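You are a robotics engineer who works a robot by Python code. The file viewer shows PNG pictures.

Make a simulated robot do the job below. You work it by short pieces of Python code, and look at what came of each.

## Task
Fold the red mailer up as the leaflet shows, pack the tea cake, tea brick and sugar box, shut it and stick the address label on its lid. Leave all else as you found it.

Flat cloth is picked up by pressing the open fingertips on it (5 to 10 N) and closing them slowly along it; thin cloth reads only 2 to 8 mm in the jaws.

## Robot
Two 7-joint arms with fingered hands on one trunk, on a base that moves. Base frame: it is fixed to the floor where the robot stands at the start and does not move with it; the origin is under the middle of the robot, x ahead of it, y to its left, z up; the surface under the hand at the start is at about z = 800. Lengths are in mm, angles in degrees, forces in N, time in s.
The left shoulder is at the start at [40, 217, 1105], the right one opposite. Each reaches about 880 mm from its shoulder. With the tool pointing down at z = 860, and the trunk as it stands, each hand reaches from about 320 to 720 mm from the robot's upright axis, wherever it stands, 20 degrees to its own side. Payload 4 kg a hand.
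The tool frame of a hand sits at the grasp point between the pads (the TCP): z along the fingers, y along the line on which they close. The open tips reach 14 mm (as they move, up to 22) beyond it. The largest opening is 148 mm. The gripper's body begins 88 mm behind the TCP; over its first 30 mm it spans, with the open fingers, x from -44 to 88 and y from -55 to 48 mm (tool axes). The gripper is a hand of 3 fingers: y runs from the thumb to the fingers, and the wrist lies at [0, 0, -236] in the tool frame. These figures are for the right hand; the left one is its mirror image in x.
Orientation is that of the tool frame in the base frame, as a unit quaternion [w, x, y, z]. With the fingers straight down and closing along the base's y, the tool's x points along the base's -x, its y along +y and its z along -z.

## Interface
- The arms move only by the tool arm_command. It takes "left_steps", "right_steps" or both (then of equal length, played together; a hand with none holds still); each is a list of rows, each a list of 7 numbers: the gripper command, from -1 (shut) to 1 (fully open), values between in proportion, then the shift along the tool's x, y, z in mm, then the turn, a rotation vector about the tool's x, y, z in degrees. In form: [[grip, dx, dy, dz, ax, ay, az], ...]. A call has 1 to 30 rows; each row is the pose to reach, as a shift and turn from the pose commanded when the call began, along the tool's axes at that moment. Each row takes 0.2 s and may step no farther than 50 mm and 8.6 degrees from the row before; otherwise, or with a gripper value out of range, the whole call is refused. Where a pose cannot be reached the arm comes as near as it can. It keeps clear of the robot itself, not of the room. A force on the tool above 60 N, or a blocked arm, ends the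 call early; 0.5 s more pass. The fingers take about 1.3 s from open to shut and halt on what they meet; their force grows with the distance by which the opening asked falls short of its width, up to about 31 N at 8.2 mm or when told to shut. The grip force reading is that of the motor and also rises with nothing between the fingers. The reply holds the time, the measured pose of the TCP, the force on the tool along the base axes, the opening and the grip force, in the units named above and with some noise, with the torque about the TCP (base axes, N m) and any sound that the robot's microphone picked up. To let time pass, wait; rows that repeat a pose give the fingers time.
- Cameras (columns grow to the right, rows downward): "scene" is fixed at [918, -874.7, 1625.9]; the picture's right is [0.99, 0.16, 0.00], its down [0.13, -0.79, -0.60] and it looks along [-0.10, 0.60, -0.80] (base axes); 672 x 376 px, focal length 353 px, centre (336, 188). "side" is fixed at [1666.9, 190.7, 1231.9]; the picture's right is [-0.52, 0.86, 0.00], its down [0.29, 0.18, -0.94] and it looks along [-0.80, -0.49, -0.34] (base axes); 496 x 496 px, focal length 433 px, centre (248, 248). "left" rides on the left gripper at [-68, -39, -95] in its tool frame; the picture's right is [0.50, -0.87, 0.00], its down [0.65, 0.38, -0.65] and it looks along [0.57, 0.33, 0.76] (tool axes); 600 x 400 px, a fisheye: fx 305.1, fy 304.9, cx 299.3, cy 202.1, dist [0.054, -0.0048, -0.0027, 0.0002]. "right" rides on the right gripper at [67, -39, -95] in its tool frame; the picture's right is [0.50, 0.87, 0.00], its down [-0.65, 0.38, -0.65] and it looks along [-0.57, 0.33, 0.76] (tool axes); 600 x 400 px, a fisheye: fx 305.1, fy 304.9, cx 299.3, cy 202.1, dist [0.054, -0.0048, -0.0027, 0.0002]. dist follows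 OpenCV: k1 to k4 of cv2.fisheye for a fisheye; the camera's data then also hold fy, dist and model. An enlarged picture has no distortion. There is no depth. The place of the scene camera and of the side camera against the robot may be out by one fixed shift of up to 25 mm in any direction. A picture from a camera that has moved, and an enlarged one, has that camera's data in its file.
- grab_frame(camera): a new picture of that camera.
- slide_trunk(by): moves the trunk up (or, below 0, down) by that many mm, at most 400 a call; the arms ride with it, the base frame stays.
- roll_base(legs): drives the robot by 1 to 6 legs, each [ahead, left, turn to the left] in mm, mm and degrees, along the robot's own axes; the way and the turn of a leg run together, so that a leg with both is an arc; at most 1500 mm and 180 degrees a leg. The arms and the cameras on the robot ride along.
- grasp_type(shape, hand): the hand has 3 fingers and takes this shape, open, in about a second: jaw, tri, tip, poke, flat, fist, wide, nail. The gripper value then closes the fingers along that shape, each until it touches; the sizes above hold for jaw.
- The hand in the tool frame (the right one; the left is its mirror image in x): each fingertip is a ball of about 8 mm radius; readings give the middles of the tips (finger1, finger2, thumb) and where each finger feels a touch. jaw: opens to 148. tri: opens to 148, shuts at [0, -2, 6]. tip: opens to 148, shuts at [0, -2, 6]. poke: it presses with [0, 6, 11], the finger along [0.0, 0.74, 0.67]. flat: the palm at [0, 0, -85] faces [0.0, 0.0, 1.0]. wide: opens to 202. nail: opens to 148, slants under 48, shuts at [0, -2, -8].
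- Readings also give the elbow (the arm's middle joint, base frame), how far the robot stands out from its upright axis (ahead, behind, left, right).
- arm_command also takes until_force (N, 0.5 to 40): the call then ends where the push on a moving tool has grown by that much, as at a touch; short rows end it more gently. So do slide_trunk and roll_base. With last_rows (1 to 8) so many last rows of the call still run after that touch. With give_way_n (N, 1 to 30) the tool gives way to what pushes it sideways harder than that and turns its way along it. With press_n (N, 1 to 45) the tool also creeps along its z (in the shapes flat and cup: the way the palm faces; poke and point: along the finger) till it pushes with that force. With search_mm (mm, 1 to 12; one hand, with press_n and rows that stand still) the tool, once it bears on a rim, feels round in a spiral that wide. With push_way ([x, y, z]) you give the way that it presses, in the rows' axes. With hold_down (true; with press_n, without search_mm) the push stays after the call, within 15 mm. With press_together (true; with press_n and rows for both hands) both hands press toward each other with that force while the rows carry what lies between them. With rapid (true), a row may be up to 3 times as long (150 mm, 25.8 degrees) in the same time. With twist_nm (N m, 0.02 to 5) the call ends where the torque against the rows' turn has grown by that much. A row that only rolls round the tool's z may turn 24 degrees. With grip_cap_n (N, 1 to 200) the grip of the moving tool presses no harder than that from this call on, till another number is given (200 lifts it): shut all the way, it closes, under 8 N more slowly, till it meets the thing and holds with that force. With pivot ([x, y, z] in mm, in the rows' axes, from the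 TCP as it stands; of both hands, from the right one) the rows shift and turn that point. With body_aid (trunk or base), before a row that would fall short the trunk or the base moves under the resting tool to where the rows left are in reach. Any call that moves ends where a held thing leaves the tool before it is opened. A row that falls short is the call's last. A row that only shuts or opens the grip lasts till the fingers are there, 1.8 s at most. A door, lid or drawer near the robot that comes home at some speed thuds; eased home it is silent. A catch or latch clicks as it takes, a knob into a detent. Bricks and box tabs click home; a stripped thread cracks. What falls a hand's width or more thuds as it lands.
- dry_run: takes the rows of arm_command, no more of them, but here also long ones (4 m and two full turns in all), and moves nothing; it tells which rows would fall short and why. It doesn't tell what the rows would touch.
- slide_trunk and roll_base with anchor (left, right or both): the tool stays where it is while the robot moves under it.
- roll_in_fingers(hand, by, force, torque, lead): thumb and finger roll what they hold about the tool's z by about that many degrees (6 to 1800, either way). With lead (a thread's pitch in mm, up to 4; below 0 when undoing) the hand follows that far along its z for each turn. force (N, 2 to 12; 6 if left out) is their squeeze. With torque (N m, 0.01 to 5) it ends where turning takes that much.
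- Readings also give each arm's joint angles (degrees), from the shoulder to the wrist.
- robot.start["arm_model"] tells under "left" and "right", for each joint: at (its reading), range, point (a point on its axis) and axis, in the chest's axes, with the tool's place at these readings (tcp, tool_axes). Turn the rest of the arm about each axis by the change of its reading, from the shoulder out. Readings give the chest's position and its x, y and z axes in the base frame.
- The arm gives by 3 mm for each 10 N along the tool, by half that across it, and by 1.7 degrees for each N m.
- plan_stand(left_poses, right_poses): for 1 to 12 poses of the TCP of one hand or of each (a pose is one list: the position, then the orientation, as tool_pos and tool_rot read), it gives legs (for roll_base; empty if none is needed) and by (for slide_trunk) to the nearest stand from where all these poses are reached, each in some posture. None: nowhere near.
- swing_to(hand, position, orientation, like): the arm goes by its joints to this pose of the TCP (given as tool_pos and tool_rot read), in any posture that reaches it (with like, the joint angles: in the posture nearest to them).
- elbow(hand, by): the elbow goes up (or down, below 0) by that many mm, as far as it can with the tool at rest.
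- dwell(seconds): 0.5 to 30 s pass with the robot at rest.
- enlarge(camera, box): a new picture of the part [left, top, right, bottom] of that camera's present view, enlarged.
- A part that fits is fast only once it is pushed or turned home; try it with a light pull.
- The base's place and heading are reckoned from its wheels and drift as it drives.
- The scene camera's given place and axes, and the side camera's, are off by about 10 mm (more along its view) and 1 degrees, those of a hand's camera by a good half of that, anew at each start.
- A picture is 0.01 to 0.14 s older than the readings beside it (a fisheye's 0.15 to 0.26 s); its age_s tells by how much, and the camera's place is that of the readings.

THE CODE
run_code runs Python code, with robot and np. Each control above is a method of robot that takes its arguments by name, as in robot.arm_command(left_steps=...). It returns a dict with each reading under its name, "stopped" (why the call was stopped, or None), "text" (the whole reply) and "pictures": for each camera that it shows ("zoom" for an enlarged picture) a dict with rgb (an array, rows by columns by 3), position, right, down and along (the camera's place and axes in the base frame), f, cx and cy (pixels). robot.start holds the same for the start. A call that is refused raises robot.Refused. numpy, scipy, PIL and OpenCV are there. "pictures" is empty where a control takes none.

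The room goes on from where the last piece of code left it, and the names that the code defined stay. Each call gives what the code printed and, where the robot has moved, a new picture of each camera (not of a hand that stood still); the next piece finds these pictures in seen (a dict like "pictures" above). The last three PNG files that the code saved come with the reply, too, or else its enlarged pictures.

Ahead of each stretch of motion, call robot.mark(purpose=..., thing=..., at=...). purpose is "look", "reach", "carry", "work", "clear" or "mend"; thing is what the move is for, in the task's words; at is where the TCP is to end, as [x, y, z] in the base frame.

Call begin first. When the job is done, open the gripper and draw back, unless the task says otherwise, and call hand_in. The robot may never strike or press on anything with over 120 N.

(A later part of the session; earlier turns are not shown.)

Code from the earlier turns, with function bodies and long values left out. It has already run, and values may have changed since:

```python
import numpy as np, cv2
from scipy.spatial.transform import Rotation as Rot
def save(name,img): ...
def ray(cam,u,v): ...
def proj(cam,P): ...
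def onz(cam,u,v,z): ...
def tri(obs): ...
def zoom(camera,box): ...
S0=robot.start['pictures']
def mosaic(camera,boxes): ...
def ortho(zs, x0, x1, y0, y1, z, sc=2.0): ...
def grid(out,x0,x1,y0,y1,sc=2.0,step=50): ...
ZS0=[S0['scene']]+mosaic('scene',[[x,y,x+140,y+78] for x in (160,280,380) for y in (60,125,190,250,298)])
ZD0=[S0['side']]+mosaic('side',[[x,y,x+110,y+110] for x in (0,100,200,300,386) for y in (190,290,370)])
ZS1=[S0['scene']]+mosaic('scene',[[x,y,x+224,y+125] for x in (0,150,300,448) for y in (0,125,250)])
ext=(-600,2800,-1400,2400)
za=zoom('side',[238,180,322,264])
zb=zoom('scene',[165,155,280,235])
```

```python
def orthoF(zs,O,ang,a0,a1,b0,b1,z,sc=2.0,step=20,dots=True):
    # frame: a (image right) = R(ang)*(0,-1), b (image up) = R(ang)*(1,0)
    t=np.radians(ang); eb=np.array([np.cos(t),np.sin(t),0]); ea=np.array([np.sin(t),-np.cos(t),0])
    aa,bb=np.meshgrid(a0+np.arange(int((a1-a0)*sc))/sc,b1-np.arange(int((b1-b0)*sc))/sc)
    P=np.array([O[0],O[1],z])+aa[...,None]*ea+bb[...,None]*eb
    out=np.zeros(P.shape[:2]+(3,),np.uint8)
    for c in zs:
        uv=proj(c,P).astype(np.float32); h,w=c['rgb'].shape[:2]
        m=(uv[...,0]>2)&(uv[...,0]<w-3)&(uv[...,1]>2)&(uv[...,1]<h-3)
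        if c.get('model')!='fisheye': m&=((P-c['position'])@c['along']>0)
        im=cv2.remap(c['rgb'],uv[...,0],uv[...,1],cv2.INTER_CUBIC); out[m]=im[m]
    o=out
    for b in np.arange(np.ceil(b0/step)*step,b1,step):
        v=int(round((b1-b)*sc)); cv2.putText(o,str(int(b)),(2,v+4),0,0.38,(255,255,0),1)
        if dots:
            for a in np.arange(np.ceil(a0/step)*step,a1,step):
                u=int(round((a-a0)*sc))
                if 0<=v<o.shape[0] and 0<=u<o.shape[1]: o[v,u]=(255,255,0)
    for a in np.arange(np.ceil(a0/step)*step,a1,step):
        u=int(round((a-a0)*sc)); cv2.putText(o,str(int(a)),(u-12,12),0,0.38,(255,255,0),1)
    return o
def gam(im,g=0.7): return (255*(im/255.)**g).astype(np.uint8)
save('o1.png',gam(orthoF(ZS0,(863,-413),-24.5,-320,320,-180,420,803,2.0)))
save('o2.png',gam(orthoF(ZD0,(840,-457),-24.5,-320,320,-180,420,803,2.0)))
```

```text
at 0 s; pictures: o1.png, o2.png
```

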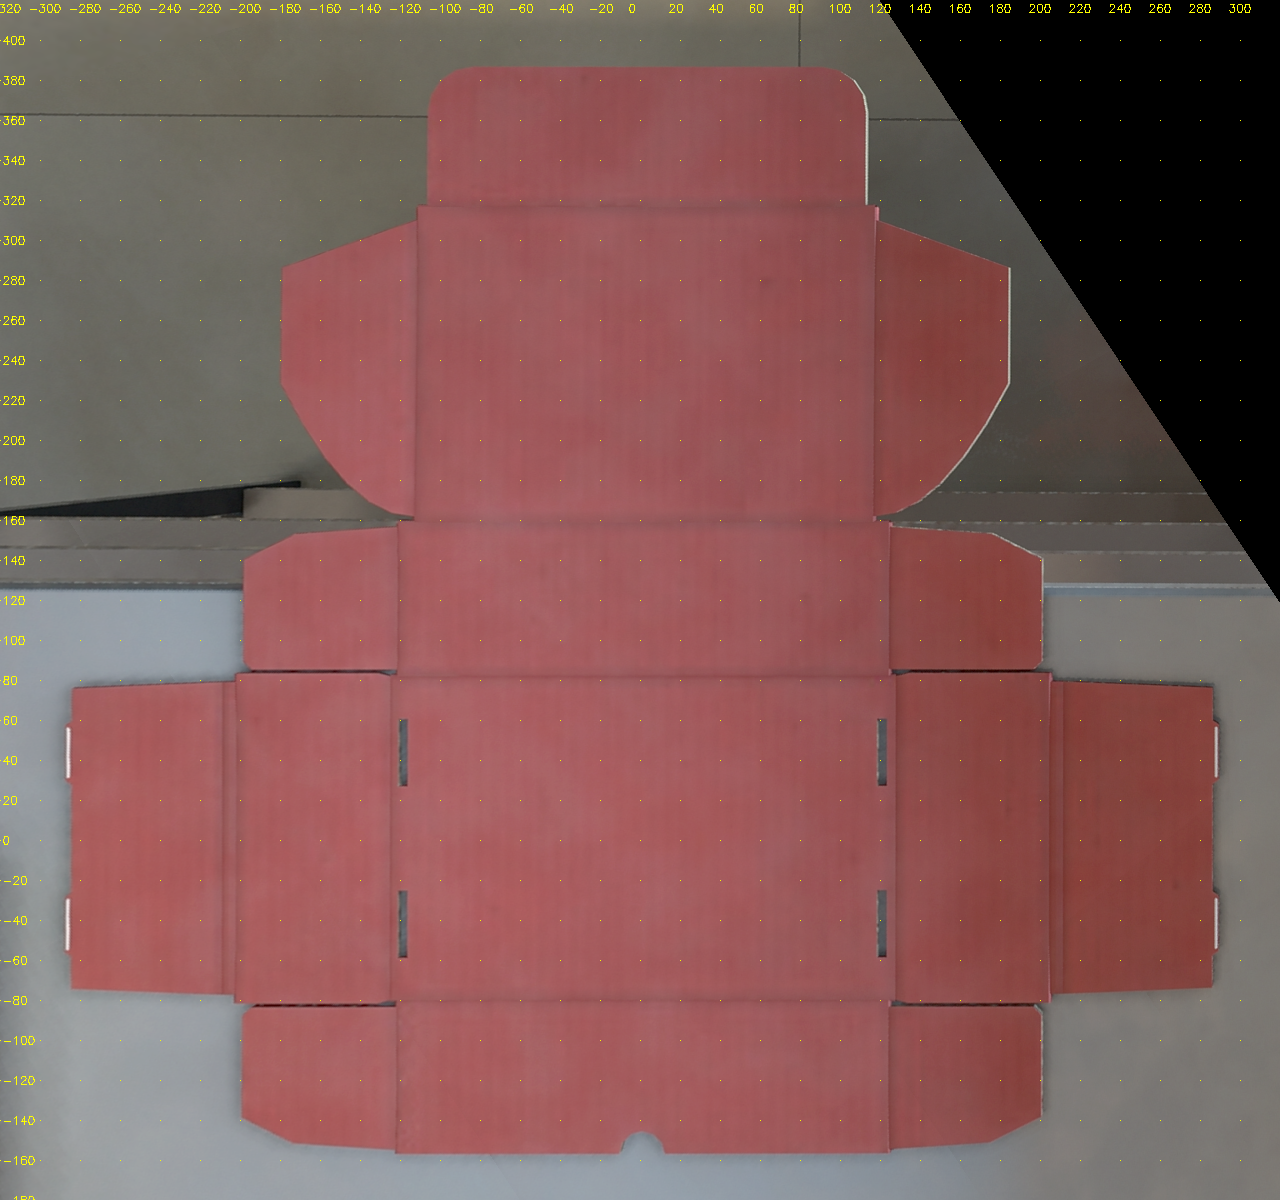

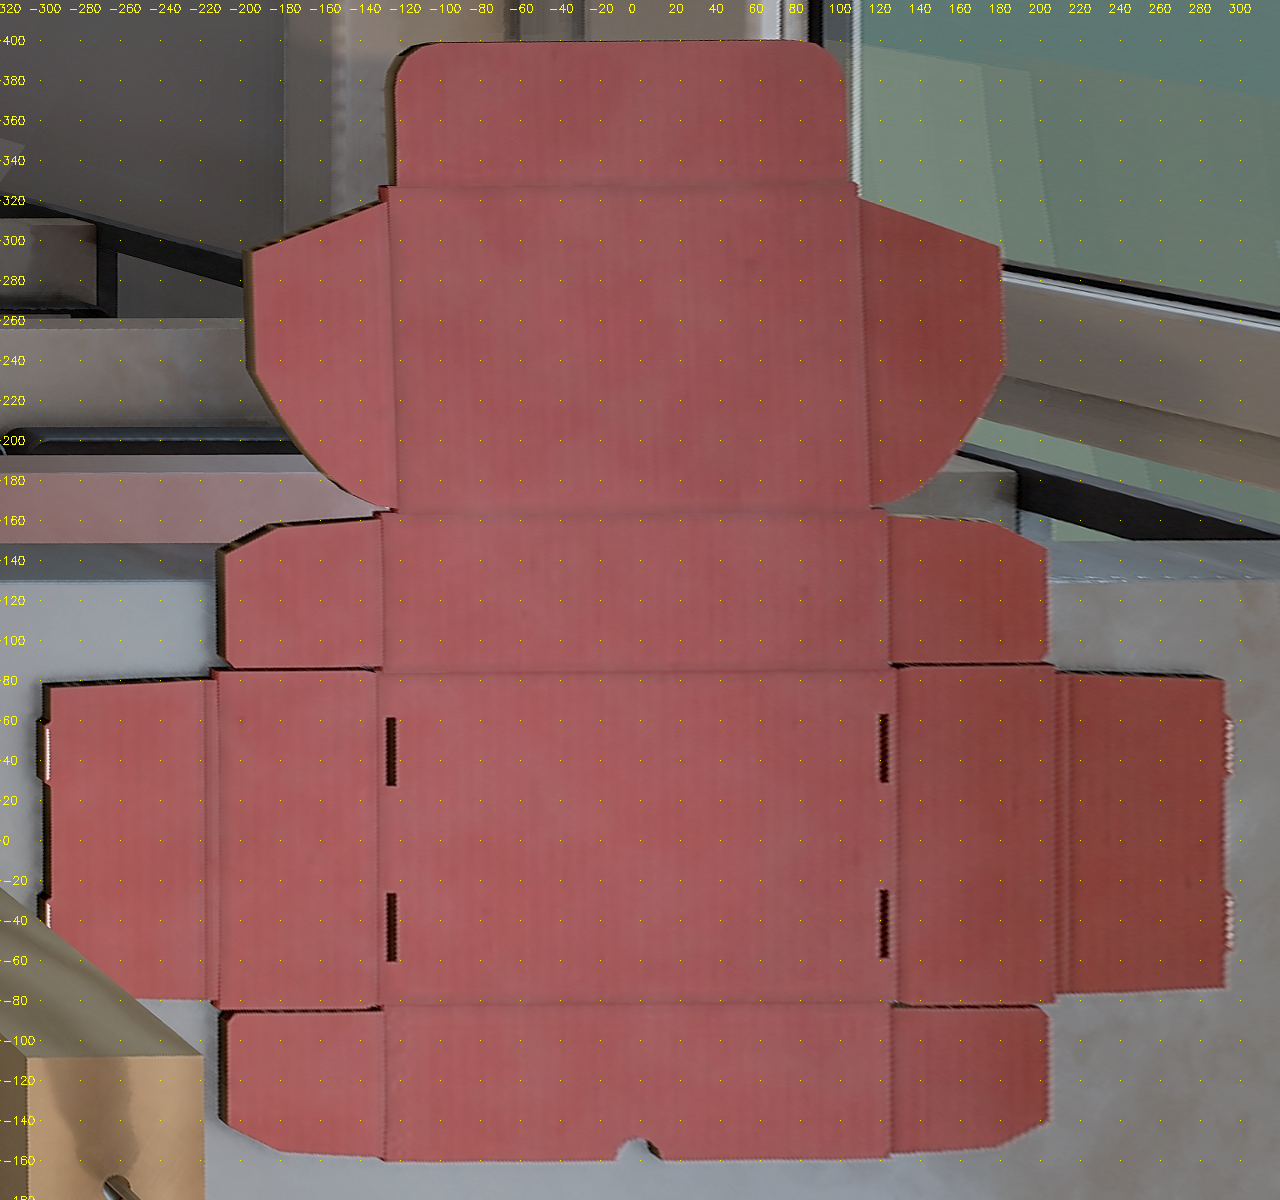

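```python
def quatR(q): return Rot.from_quat([q[1],q[2],q[3],q[0]]).as_matrix()
def tipsW(r,h):
    R=quatR(r[h+'_tool_rot']); return np.array(r[h+'_tool_pos'])+np.array(r[h+'_fingertips'])@R.T
def mark_pts(c,Ps,rad=None):
    im=c['rgb'].copy()
    for i,P in enumerate(Ps):
        u,v=proj(c,P); rr=int(8*c['f']/((np.array(P)-c['position'])@c['along'])) if rad is None else rad
        cv2.circle(im,(int(round(u)),int(round(v))),max(rr,1),(255,255,0),1); cv2.putText(im,str(i),(int(u)+8,int(v)),0,0.5,(255,255,0),1)
    return im
T0=np.vstack([tipsW(robot.start,'right'),tipsW(robot.start,'left')]);print(T0)
ca=zoom('scene',[120,0,330,140]); cb=zoom('side',[305,80,495,200]); 
save('o1.png',cv2.resize(mark_pts(ca,T0),None,fx=2,fy=2,interpolation=cv2.INTER_CUBIC)); save('o2.png',cv2.resize(mark_pts(cb,T0),None,fx=2,fy=2,interpolation=cv2.INTER_CUBIC))
cc=zoom('right',[0,130,230,360]); save('o3.png',cv2.resize(gam(cc['rgb']),None,fx=2,fy=2,interpolation=cv2.INTER_CUBIC))
```

```text
[[ 309.8 -202.2 1017.6]
 [ 452.1 -202.2 1017.3]
 [ 380.9 -324.7 1018.1]
 [ 570.3  109.2 1049.2]
 [ 428.7  110.  1050.2]
 [ 500.   -13.2 1049.5]]
at 0 s; pictures: o1.png, o2.png, o3.png
```

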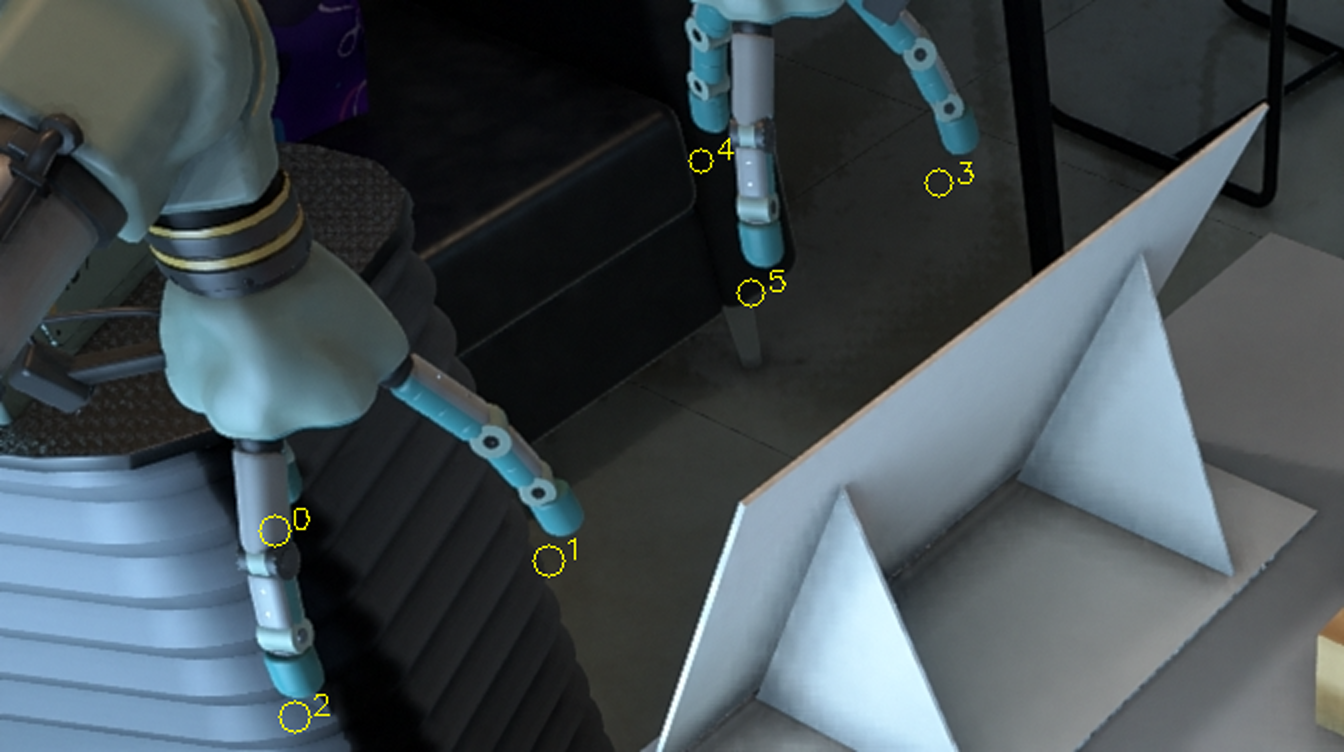

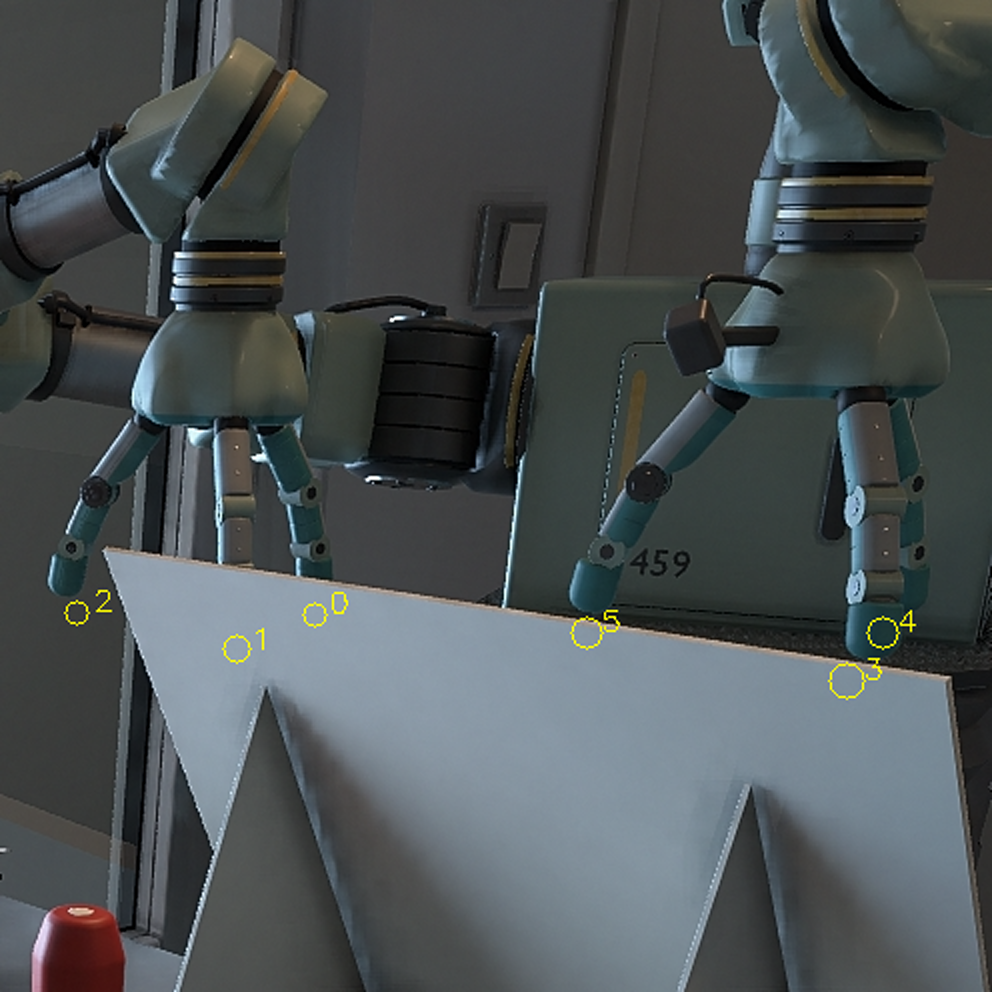

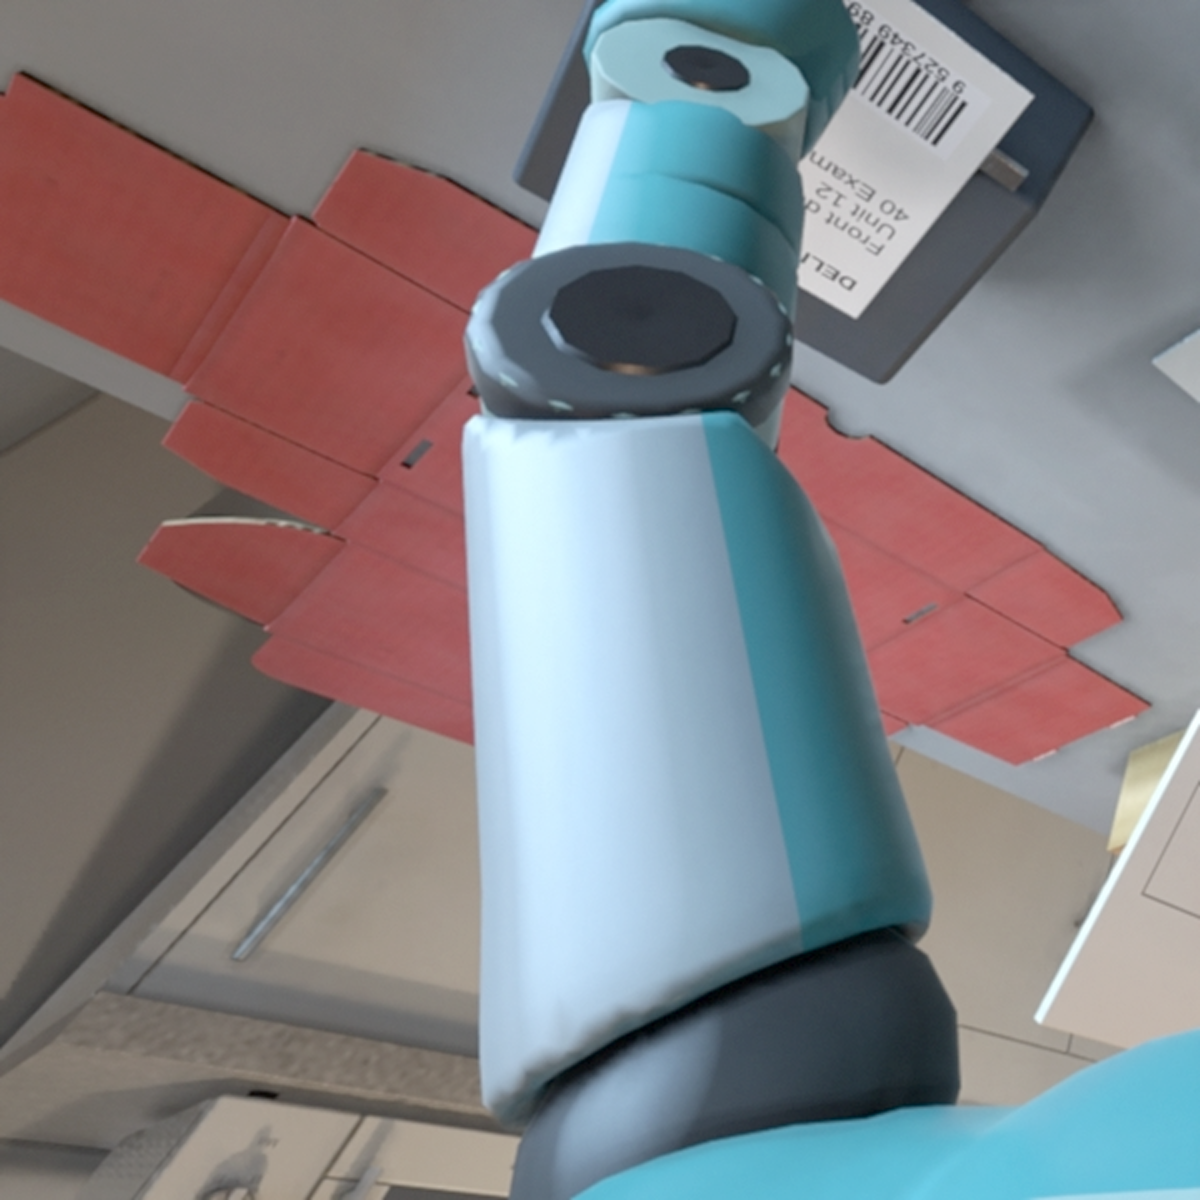

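```python
from scipy.optimize import least_squares
def camray(c,u,v):  # ray in camera axes
    w=ray(c,u,v); M=np.array([c['right'],c['down'],c['along']]); return M@w
def fromortho(c,O,ang,u,v):
    t=np.radians(ang); eb=np.array([np.cos(t),np.sin(t),0]); ea=np.array([np.sin(t),-np.cos(t),0])
    P=np.array([O[0],O[1],803])+(-320+u/2)*ea+(420-v/2)*eb
    d=P-c['position']; d/=np.linalg.norm(d); return np.array([c['right'],c['down'],c['along']])@d
sc_=lambda u,v:('scene',fromortho(S0['scene'],(863,-413),-24.5,u,v))
sd_=lambda u,v:('side',fromortho(S0['side'],(840,-457),-24.5,u,v))
h2=lambda c,u,v:camray(c,(u-.5)/2,(v-.5)/2)
rc_=lambda u,v:('right',h2(cc,u,v))
pts={'sLF':[sc_(403,924),sd_(391,927),rc_(920,614)],'sRR':[sc_(882,752),sd_(884,748),rc_(417,453)],'sLR':[sc_(403,752),sd_(391,751)],'sRF':[sc_(882,924),sd_(883,923)],
'iLF':[sc_(71,989),rc_(1150,707)],'iLR':[sc_(72,688),sd_(50,686),rc_(1016,765)],'iRF':[sc_(1212,987),sd_(1225,988),rc_(17,75)],
'lidR':[sc_(877,207),sd_(857,183),rc_(265,628)],'lidL':[sc_(417,207),sd_(385,188)],'dustR':[sc_(1008,268),sd_(1001,247),rc_(137,559)],
'lab_nl':[('scene',camray(zb,253,56)),('side',camray(za,407,164)),rc_(1034,96)],
'lab_fl':[('scene',camray(zb,418,122)),('side',camray(za,254,204)),rc_(856,319)],
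'lab_fr':[('scene',camray(zb,336,223)),('side',camray(za,146,173))],
'lab_nr':[('scene',camray(zb,167,152)),('side',camray(za,299,137))],
'leafTR':[('scene',h2(ca,742,505)),('side',h2(cb,105,549)),rc_(1039,1021)],
'leafTL':[('scene',h2(ca,1266,105)),('side',h2(cb,950,678))],
'leafB':[('scene',camray(zb,551,76)),rc_(1153,361)]}
known=[('scene',h2(ca,559,513),T0[1]),('scene',h2(ca,298,677),T0[2]),('scene',h2(ca,959,136),T0[3]),('scene',h2(ca,709,114),T0[4]),('scene',h2(ca,762,246),T0[5]),
('side',h2(cb,66,581),T0[2]),('side',h2(cb,592,594),T0[5]),('side',h2(cb,872,637),T0[3]),('side',h2(cb,912,592),T0[4])]
cn=['scene','side','right']; names=list(pts)
def camM(c): return np.array([c['right'],c['down'],c['along']])
def init(obs):
    A=np.zeros((3,3));b=np.zeros(3)
    for k,d in obs:
        w=camM(S0[k]).T@d;M=np.eye(3)-np.outer(w,w);A+=M;b+=M@S0[k]['position']
    return np.linalg.solve(A,b)
x0=np.concatenate([np.zeros(18)]+[init(pts[n]) for n in names])
def res(x):
    C={k:(S0[k]['position']+x[6*i:6*i+3],camM(S0[k])@Rot.from_rotvec(np.radians(x[6*i+3:6*i+6])).as_matrix().T) for i,k in enumerate(cn)}
    r=[]
    def e(k,d,P,s):
        q=C[k][1]@(P-C[k][0]); return (q-d*np.linalg.norm(q))/s
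    X=x[18:].reshape(-1,3)
    for n,P in zip(names,X):
        for k,d in pts[n]: r.append(e(k,d,P,0.7))
    for k,d,P in known: r.append(e(k,d,P,1.5))
    r.append((X[:7,2]-X[:7,2].mean())/0.3)
    r+= [x[0:3]/20,x[3:6]/1,x[6:9]/20,x[9:12]/1,x[12:15]/4,x[15:18]/0.5]
    return np.concatenate(r)
sol=least_squares(res,x0);x=sol.x
print(x[:18].reshape(3,6).round(2),sol.cost)
PT=dict(zip(names,x[18:].reshape(-1,3)))
for n in names: print(n,PT[n])
CORR={k:(x[6*i:6*i+3].copy(),Rot.from_rotvec(np.radians(x[6*i+3:6*i+6])).as_matrix()) for i,k in enumerate(cn)}
print(np.abs(sol.fun).max())
```

```text
[[-13.6   5.6 -23.5  -0.3  -0.1   0.2]
 [-36.5 -14.2 -23.4   0.   -0.   -0.2]
 [ -2.4   2.4   1.1   0.3  -0.6  -0.3]] 15.513538194259448
sLF [ 862.2 -306.1  804.5]
sRR [ 842.2 -551.1  804.5]
sLR [ 937.7 -340.4  804.5]
sRF [ 766.7 -516.9  804.4]
iLF [ 899.7 -148.7  804.5]
iLR [1031.8 -207.8  804.4]
iRF [ 673.2 -649.3  804.5]
lidR [1084.6 -656.5  801.9]
lidL [1176.1 -453.2  801.8]
dustR [1030.8 -702.7  803. ]
lab_nl [ 458.4 -319.3  874.6]
lab_fl [ 567.5 -351.   875.6]
lab_fr [ 546.  -422.6  875.7]
lab_nr [ 437.  -391.1  874.2]
leafTR [ 565.  -232.3 1062.6]
leafTL [ 738.4  145.7 1062.8]
leafB [ 603.2 -249.8  801.9]
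1.8233084343937978
at 0 s; pictures: none, as the robot has not moved
```

```python
import time
ANG=155.6
def Rz(d): return Rot.from_euler('z',d,degrees=True).as_matrix()
def Rx(d): return Rot.from_euler('x',d,degrees=True).as_matrix()
def Ry(d): return Rot.from_euler('y',d,degrees=True).as_matrix()
OT=np.array([852.2,-428.6,0.]); RT=Rz(ANG)
def W2T(P): return (np.asarray(P,float)-OT)@RT
def fixT(c,name):
    dp,dR=CORR[name]; d=dict(c)
    d['position']=W2T(c['position']+dp)
    for k in('right','down','along'): d[k]=RT.T@(dR@c[k])
    return d
FS=[fixT(c,'scene') for c in ZS1+ZS0[1:]]; FD=[fixT(c,'side') for c in ZD0]
print(FS[0]['position'],FD[0]['position'],W2T([0,0,0]))
for n in PT: print(n,W2T(PT[n]))
def top(zs,x0,x1,y0,y1,z,sc=2.0,step=20,dots=True): return orthoF(zs,(0,0),0,-y1,-y0,x0,x1,z,sc,step,dots)
save('o1.png',gam(top(FS,-450,650,-850,650,801,0.85,50)))
save('o2.png',gam(top(FD,-450,650,-850,750,801,0.8,50)))
zc=zoom('side',[0,0,330,480]); save('o3.png',cv2.resize(gam(zc['rgb'],0.55),None,fx=2,fy=2,interpolation=cv2.INTER_CUBIC)); zcT=fixT(zc,'side')
```

```text
[-229.5  379.6 1602.4] [-458.7 -872.6 1208.5] [953.1 -38.3   0. ]
sLF [  41.5 -115.7  804.5]
sRR [-41.6 115.7 804.5]
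sLR [ -41.4 -115.6  804.5]
sRF [ 41.3 115.8 804.4]
iLF [  72.4 -274.5  804.5]
iLR [ -72.4 -275.3  804.4]
iRF [ 71.8 275.  804.5]
lidR [-305.8  111.5  801.9]
lidL [-305.1 -111.4  801.8]
dustR [-275.9  175.9  803. ]
lab_nl [403.8  63.1 874.6]
lab_fl [291.3  47.  875.6]
lab_fr [281.3 121.  875.7]
lab_nr [393.6 137.4 874.2]
leafTR [ 342.7  -60.1 1062.6]
leafTL [ 340.8 -476.  1062.8]
leafB [300.7 -59.9 801.9]
at 0 s; pictures: o1.png, o2.png, o3.png
```

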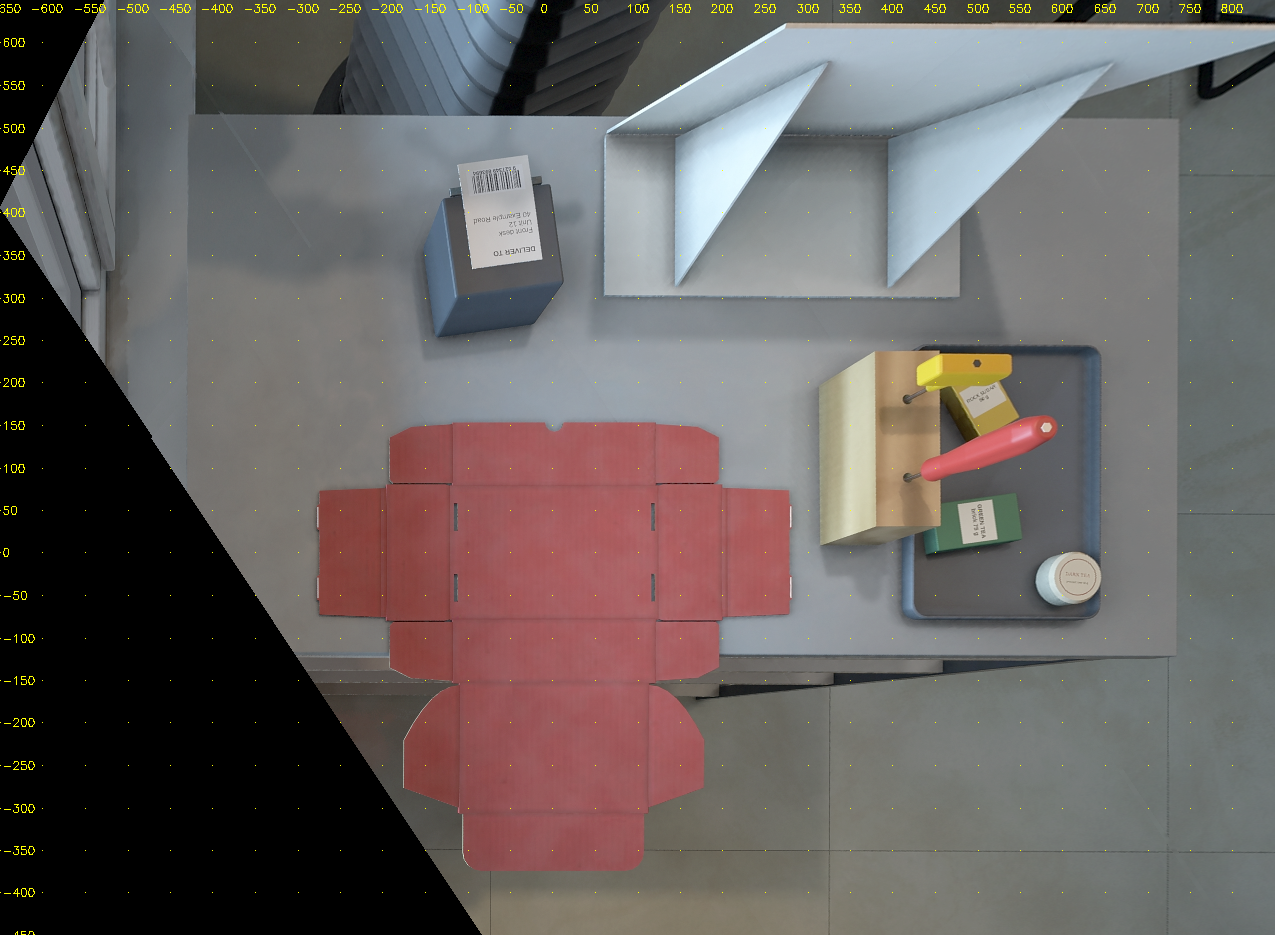

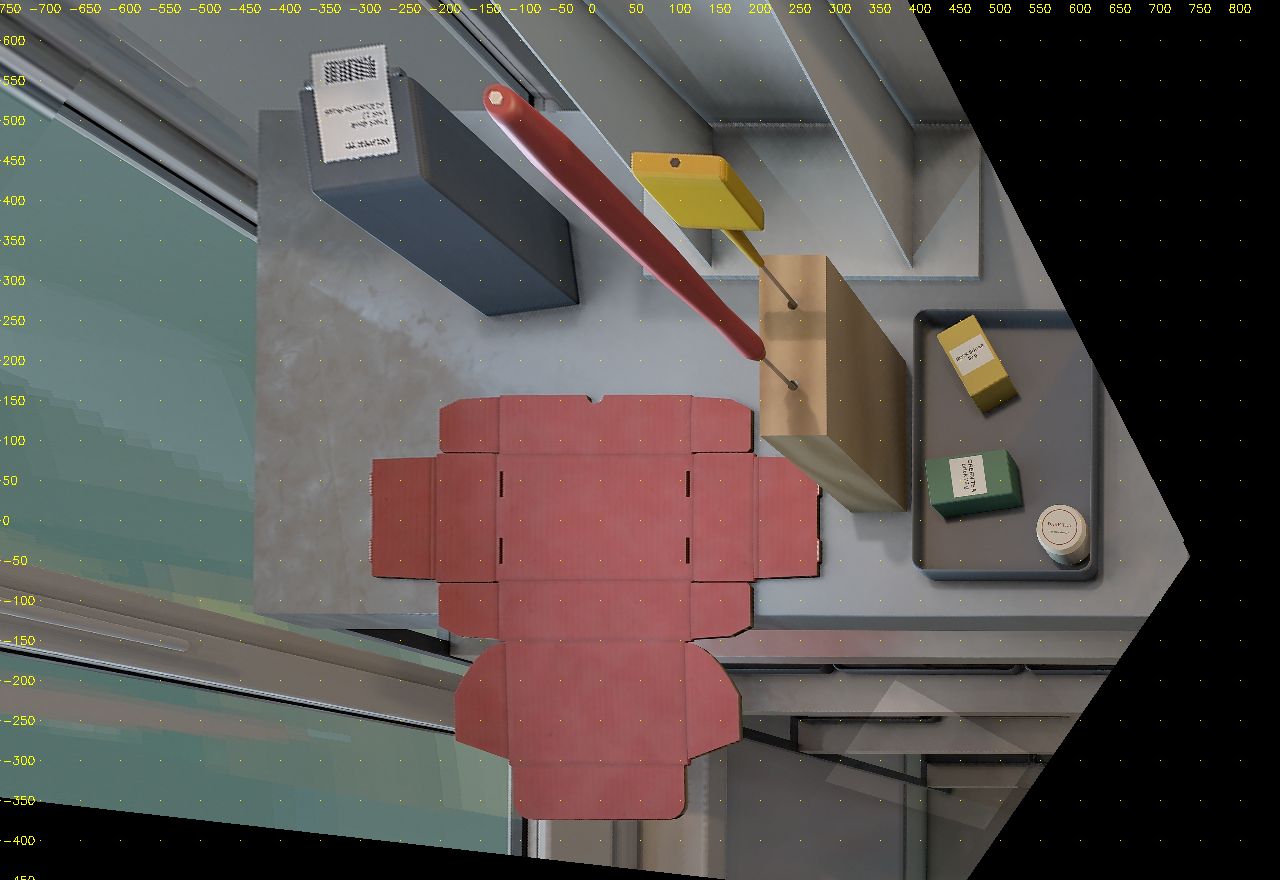

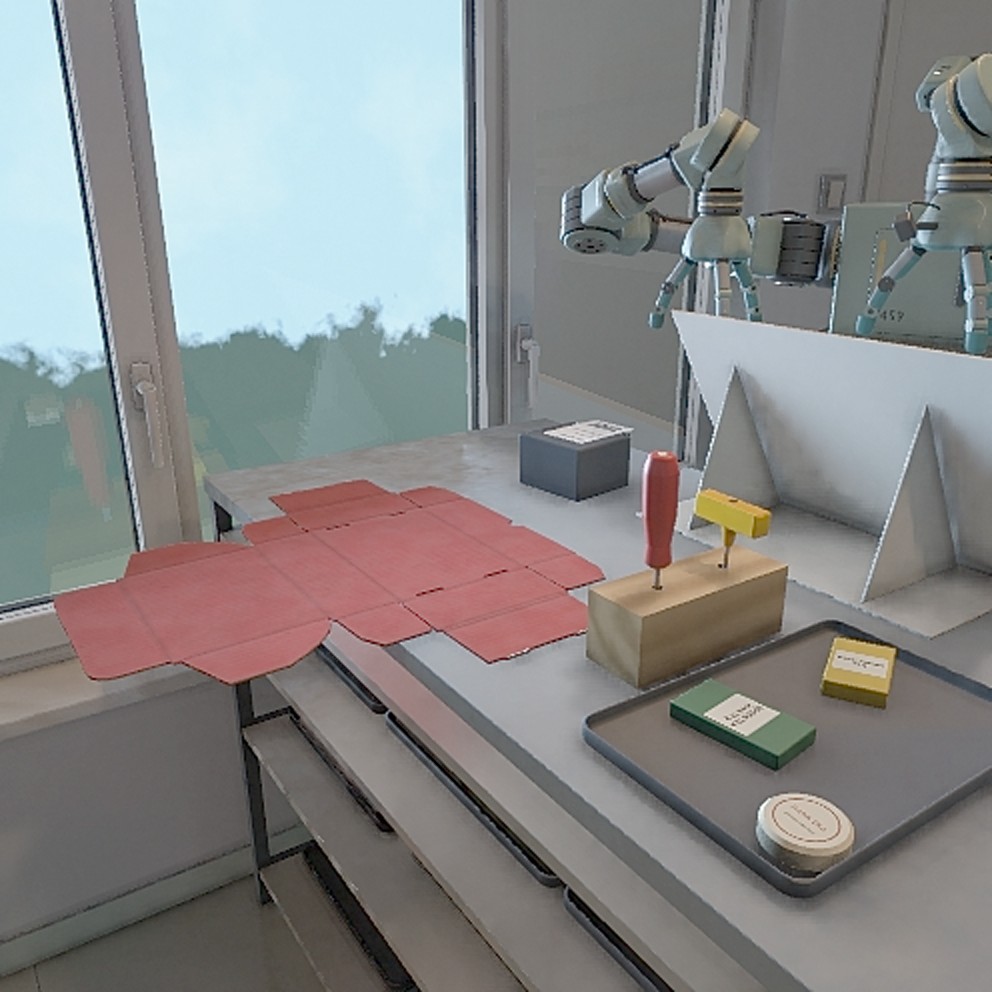

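```python
print('wall base',onz(zcT,0,978/2,0),onz(zcT,250/2,875/2,0),'leg',onz(zcT,262/2,902/2,0))
def onY(c,u,v,Y):
    d=ray(c,u,v);p=c['position'];return p+d*(Y-p[1])/d[1]
for Y in (520,560,600,650,700): print(Y,'sill',onY(zcT,0,725/2,Y),'frame',onY(zcT,0,672/2,Y),'handle',onY(zcT,140/2,375/2,Y),onY(zcT,525/2,340/2,Y))
z=zoom('scene',[0,40,230,240]); zT=fixT(z,'scene')
im=z['rgb'].copy()
for zz in (800,950):
  for r_ in (150,200):
    pts_=np.array([W2T([r_*np.cos(t),r_*np.sin(t),zz]) for t in np.linspace(0,6.283,60)])
    cv2.polylines(im,[proj(zT,pts_).astype(np.int32)],True,(255,255,0) if zz==800 else (255,0,0),1)
save('o1.png',cv2.resize(gam(im),None,fx=2,fy=2))
z=zoom('scene',[0,200,180,376]); save('o2.png',gam(z['rgb']))
AM=robot.start['arm_model']
def fk(h,q,allp=False):
    m=AM[h]; R=np.eye(3); t=np.zeros(3); P=[];A=[]
    for i in range(7):
        p=R@np.array(m['point'][i])+t; a=R@np.array(m['axis'][i]); a/=np.linalg.norm(a)
        P.append(p);A.append(a)
        Ri=Rot.from_rotvec(a*np.radians(q[i]-m['at'][i])).as_matrix()
        R=Ri@R; t=Ri@(t-p)+p
    tcp=R@np.array(m['tcp'])+t; Rt=R@np.array(m['tool_axes']).T
    return (tcp,Rt,np.array(P),np.array(A)) if allp else (tcp,Rt)
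for h in('left','right'):
    print(fk(h,robot.start[h+'_joint angles']))
print(robot.plan_stand(left_poses=[[852,-428,830,0,0,1,0]]))
```

```text
wall base [-514.8  507.7    0. ] [-102.4  502.7    0. ] leg [-107.6  425.     0. ]
520 sill [-436.1  520.   442.3] frame [-421.   520.   528.5] handle [-164.9  520.   943.8] [533.5 520.  930.6]
560 sill [-435.4  560.   420.3] frame [-419.9  560.   509. ] handle [-156.5  560.   936.2] [562.  560.  922.6]
600 sill [-434.8  600.   398.3] frame [-418.8  600.   489.4] handle [-148.   600.   928.6] [590.5 600.  914.7]
650 sill [-433.9  650.   370.8] frame [-417.5  650.   465. ] handle [-137.5  650.   919.1] [626.1 650.  904.7]
700 sill [-433.1  700.   343.3] frame [-416.1  700.   440.6] handle [-126.9  700.   909.6] [661.7 700.  894.7]
(array([490.3,  71.6, -42.6]), array([[-1.,  0.,  0.],
       [ 0.,  1., -0.],
       [-0., -0., -1.]]))
(array([ 372.4, -241.6,  -75.6]), array([[-1., -0.,  0.],
       [-0.,  1., -0.],
       [-0., -0., -1.]]))
{'stopped': None, 'text': 'legs: [[75.0, -150.0, 0.0], [0.0, 0.0, -90.0]]\nby: 0.0', 'legs': [[75.0, -150.0, 0.0], [0.0, 0.0, -90.0]], 'by': 0.0, 'pictures': {}}
at 0 s; pictures: scene, side, o1.png, o2.png
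```

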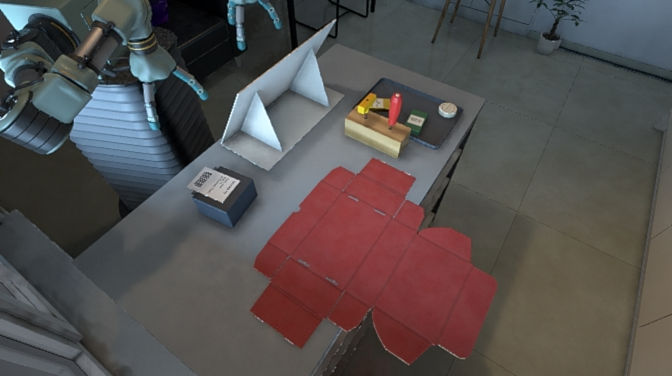

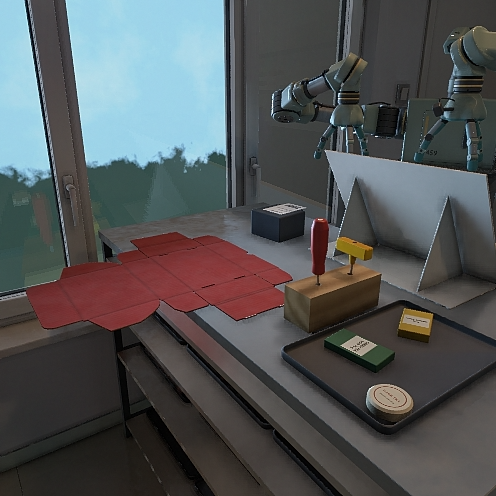

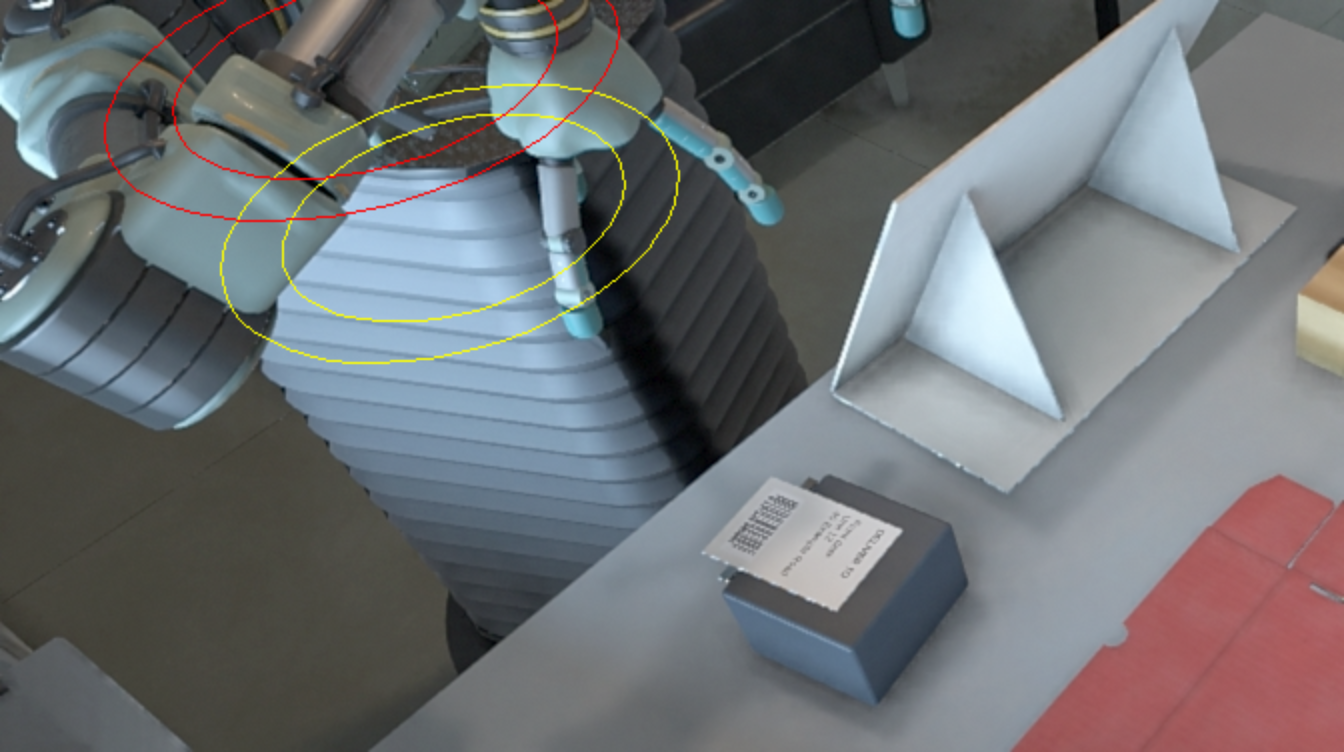

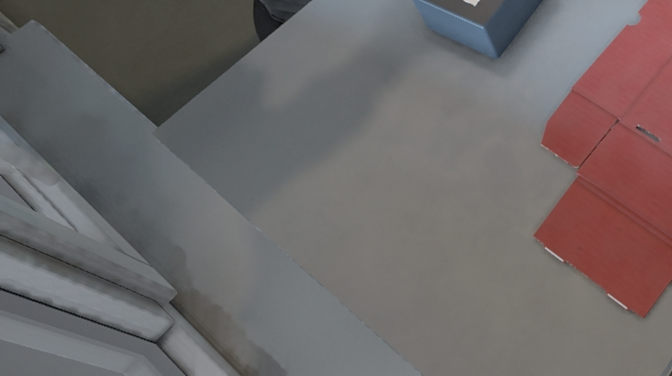

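```python
def fixW(c,name):
    dp,dR=CORR[name]; d=dict(c); d['position']=c['position']+dp
    for k in('right','down','along'): d[k]=dR@c[k]
    return d
cbW=fixW(cb,'side')
def onX(c,u,v,X):
    d=ray(c,u,v);p=c['position'];return p+d*(X-p[0])/d[0]
for h,lst in (('left',[(592,594,0),(606,552,11),(647,483,12),(725,398,0),(588,612,0),(710,385,0),(948,372,20),(693,335,68),(776,240,0),(925,240,0),(780,170,0)]),('right',[(66,581,0),(72,548,11),(97,493,12),(147,422,0),(133,400,0),(308,400,0),(290,75,0),(325,95,0),(235,40,0),(150,240,0)])):
    p=np.array(robot.start[h+'_tool_pos']);R=quatR(robot.start[h+'_tool_rot'])
    for u,v,dx in lst: print(h,(onX(cbW,u/2,v/2,p[0]+dx)-p)@R)
z=zoom('side',[410,90,496,176]); save('o1.png',cv2.resize(gam(z['rgb']),None,fx=2,fy=2,interpolation=cv2.INTER_CUBIC))
z=zoom('left',[20,50,170,200]); save('o2.png',gam(z['rgb']))
z=zoom('scene',[120,50,220,140]); save('o3.png',cv2.resize(gam(z['rgb']),None,fx=2,fy=2,interpolation=cv2.INTER_CUBIC))
```

```text
left [  0.2 -84.1   7.2]
left [-10.8 -78.5 -13.7]
left [-11.9 -64.8 -45.4]
left [  0.1 -39.  -82.4]
left [  0.2 -84.8  15.6]
left [  0.1 -46.  -87.8]
left [-20.1  48.  -96.8]
left [ -67.9  -46.3 -111.4]
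left [   0.1  -28.  -148.5]
left [  -0.1   29.6 -148.5]
left [   0.1  -30.6 -176.7]
right [  0.  -82.4   6.7]
right [-11.  -75.4 -13.9]
right [-12.  -61.7 -45.4]
right [  0.  -39.3 -84.2]
right [  0.  -48.3 -95.7]
right [  0.   50.5 -98.9]
right [   0.    26.3 -260. ]
right [   0.    45.6 -249.9]
right [   0.    -4.4 -277.8]
right [   0.   -44.1 -179.7]
at 0 s; pictures: o1.png, o2.png, o3.png
```

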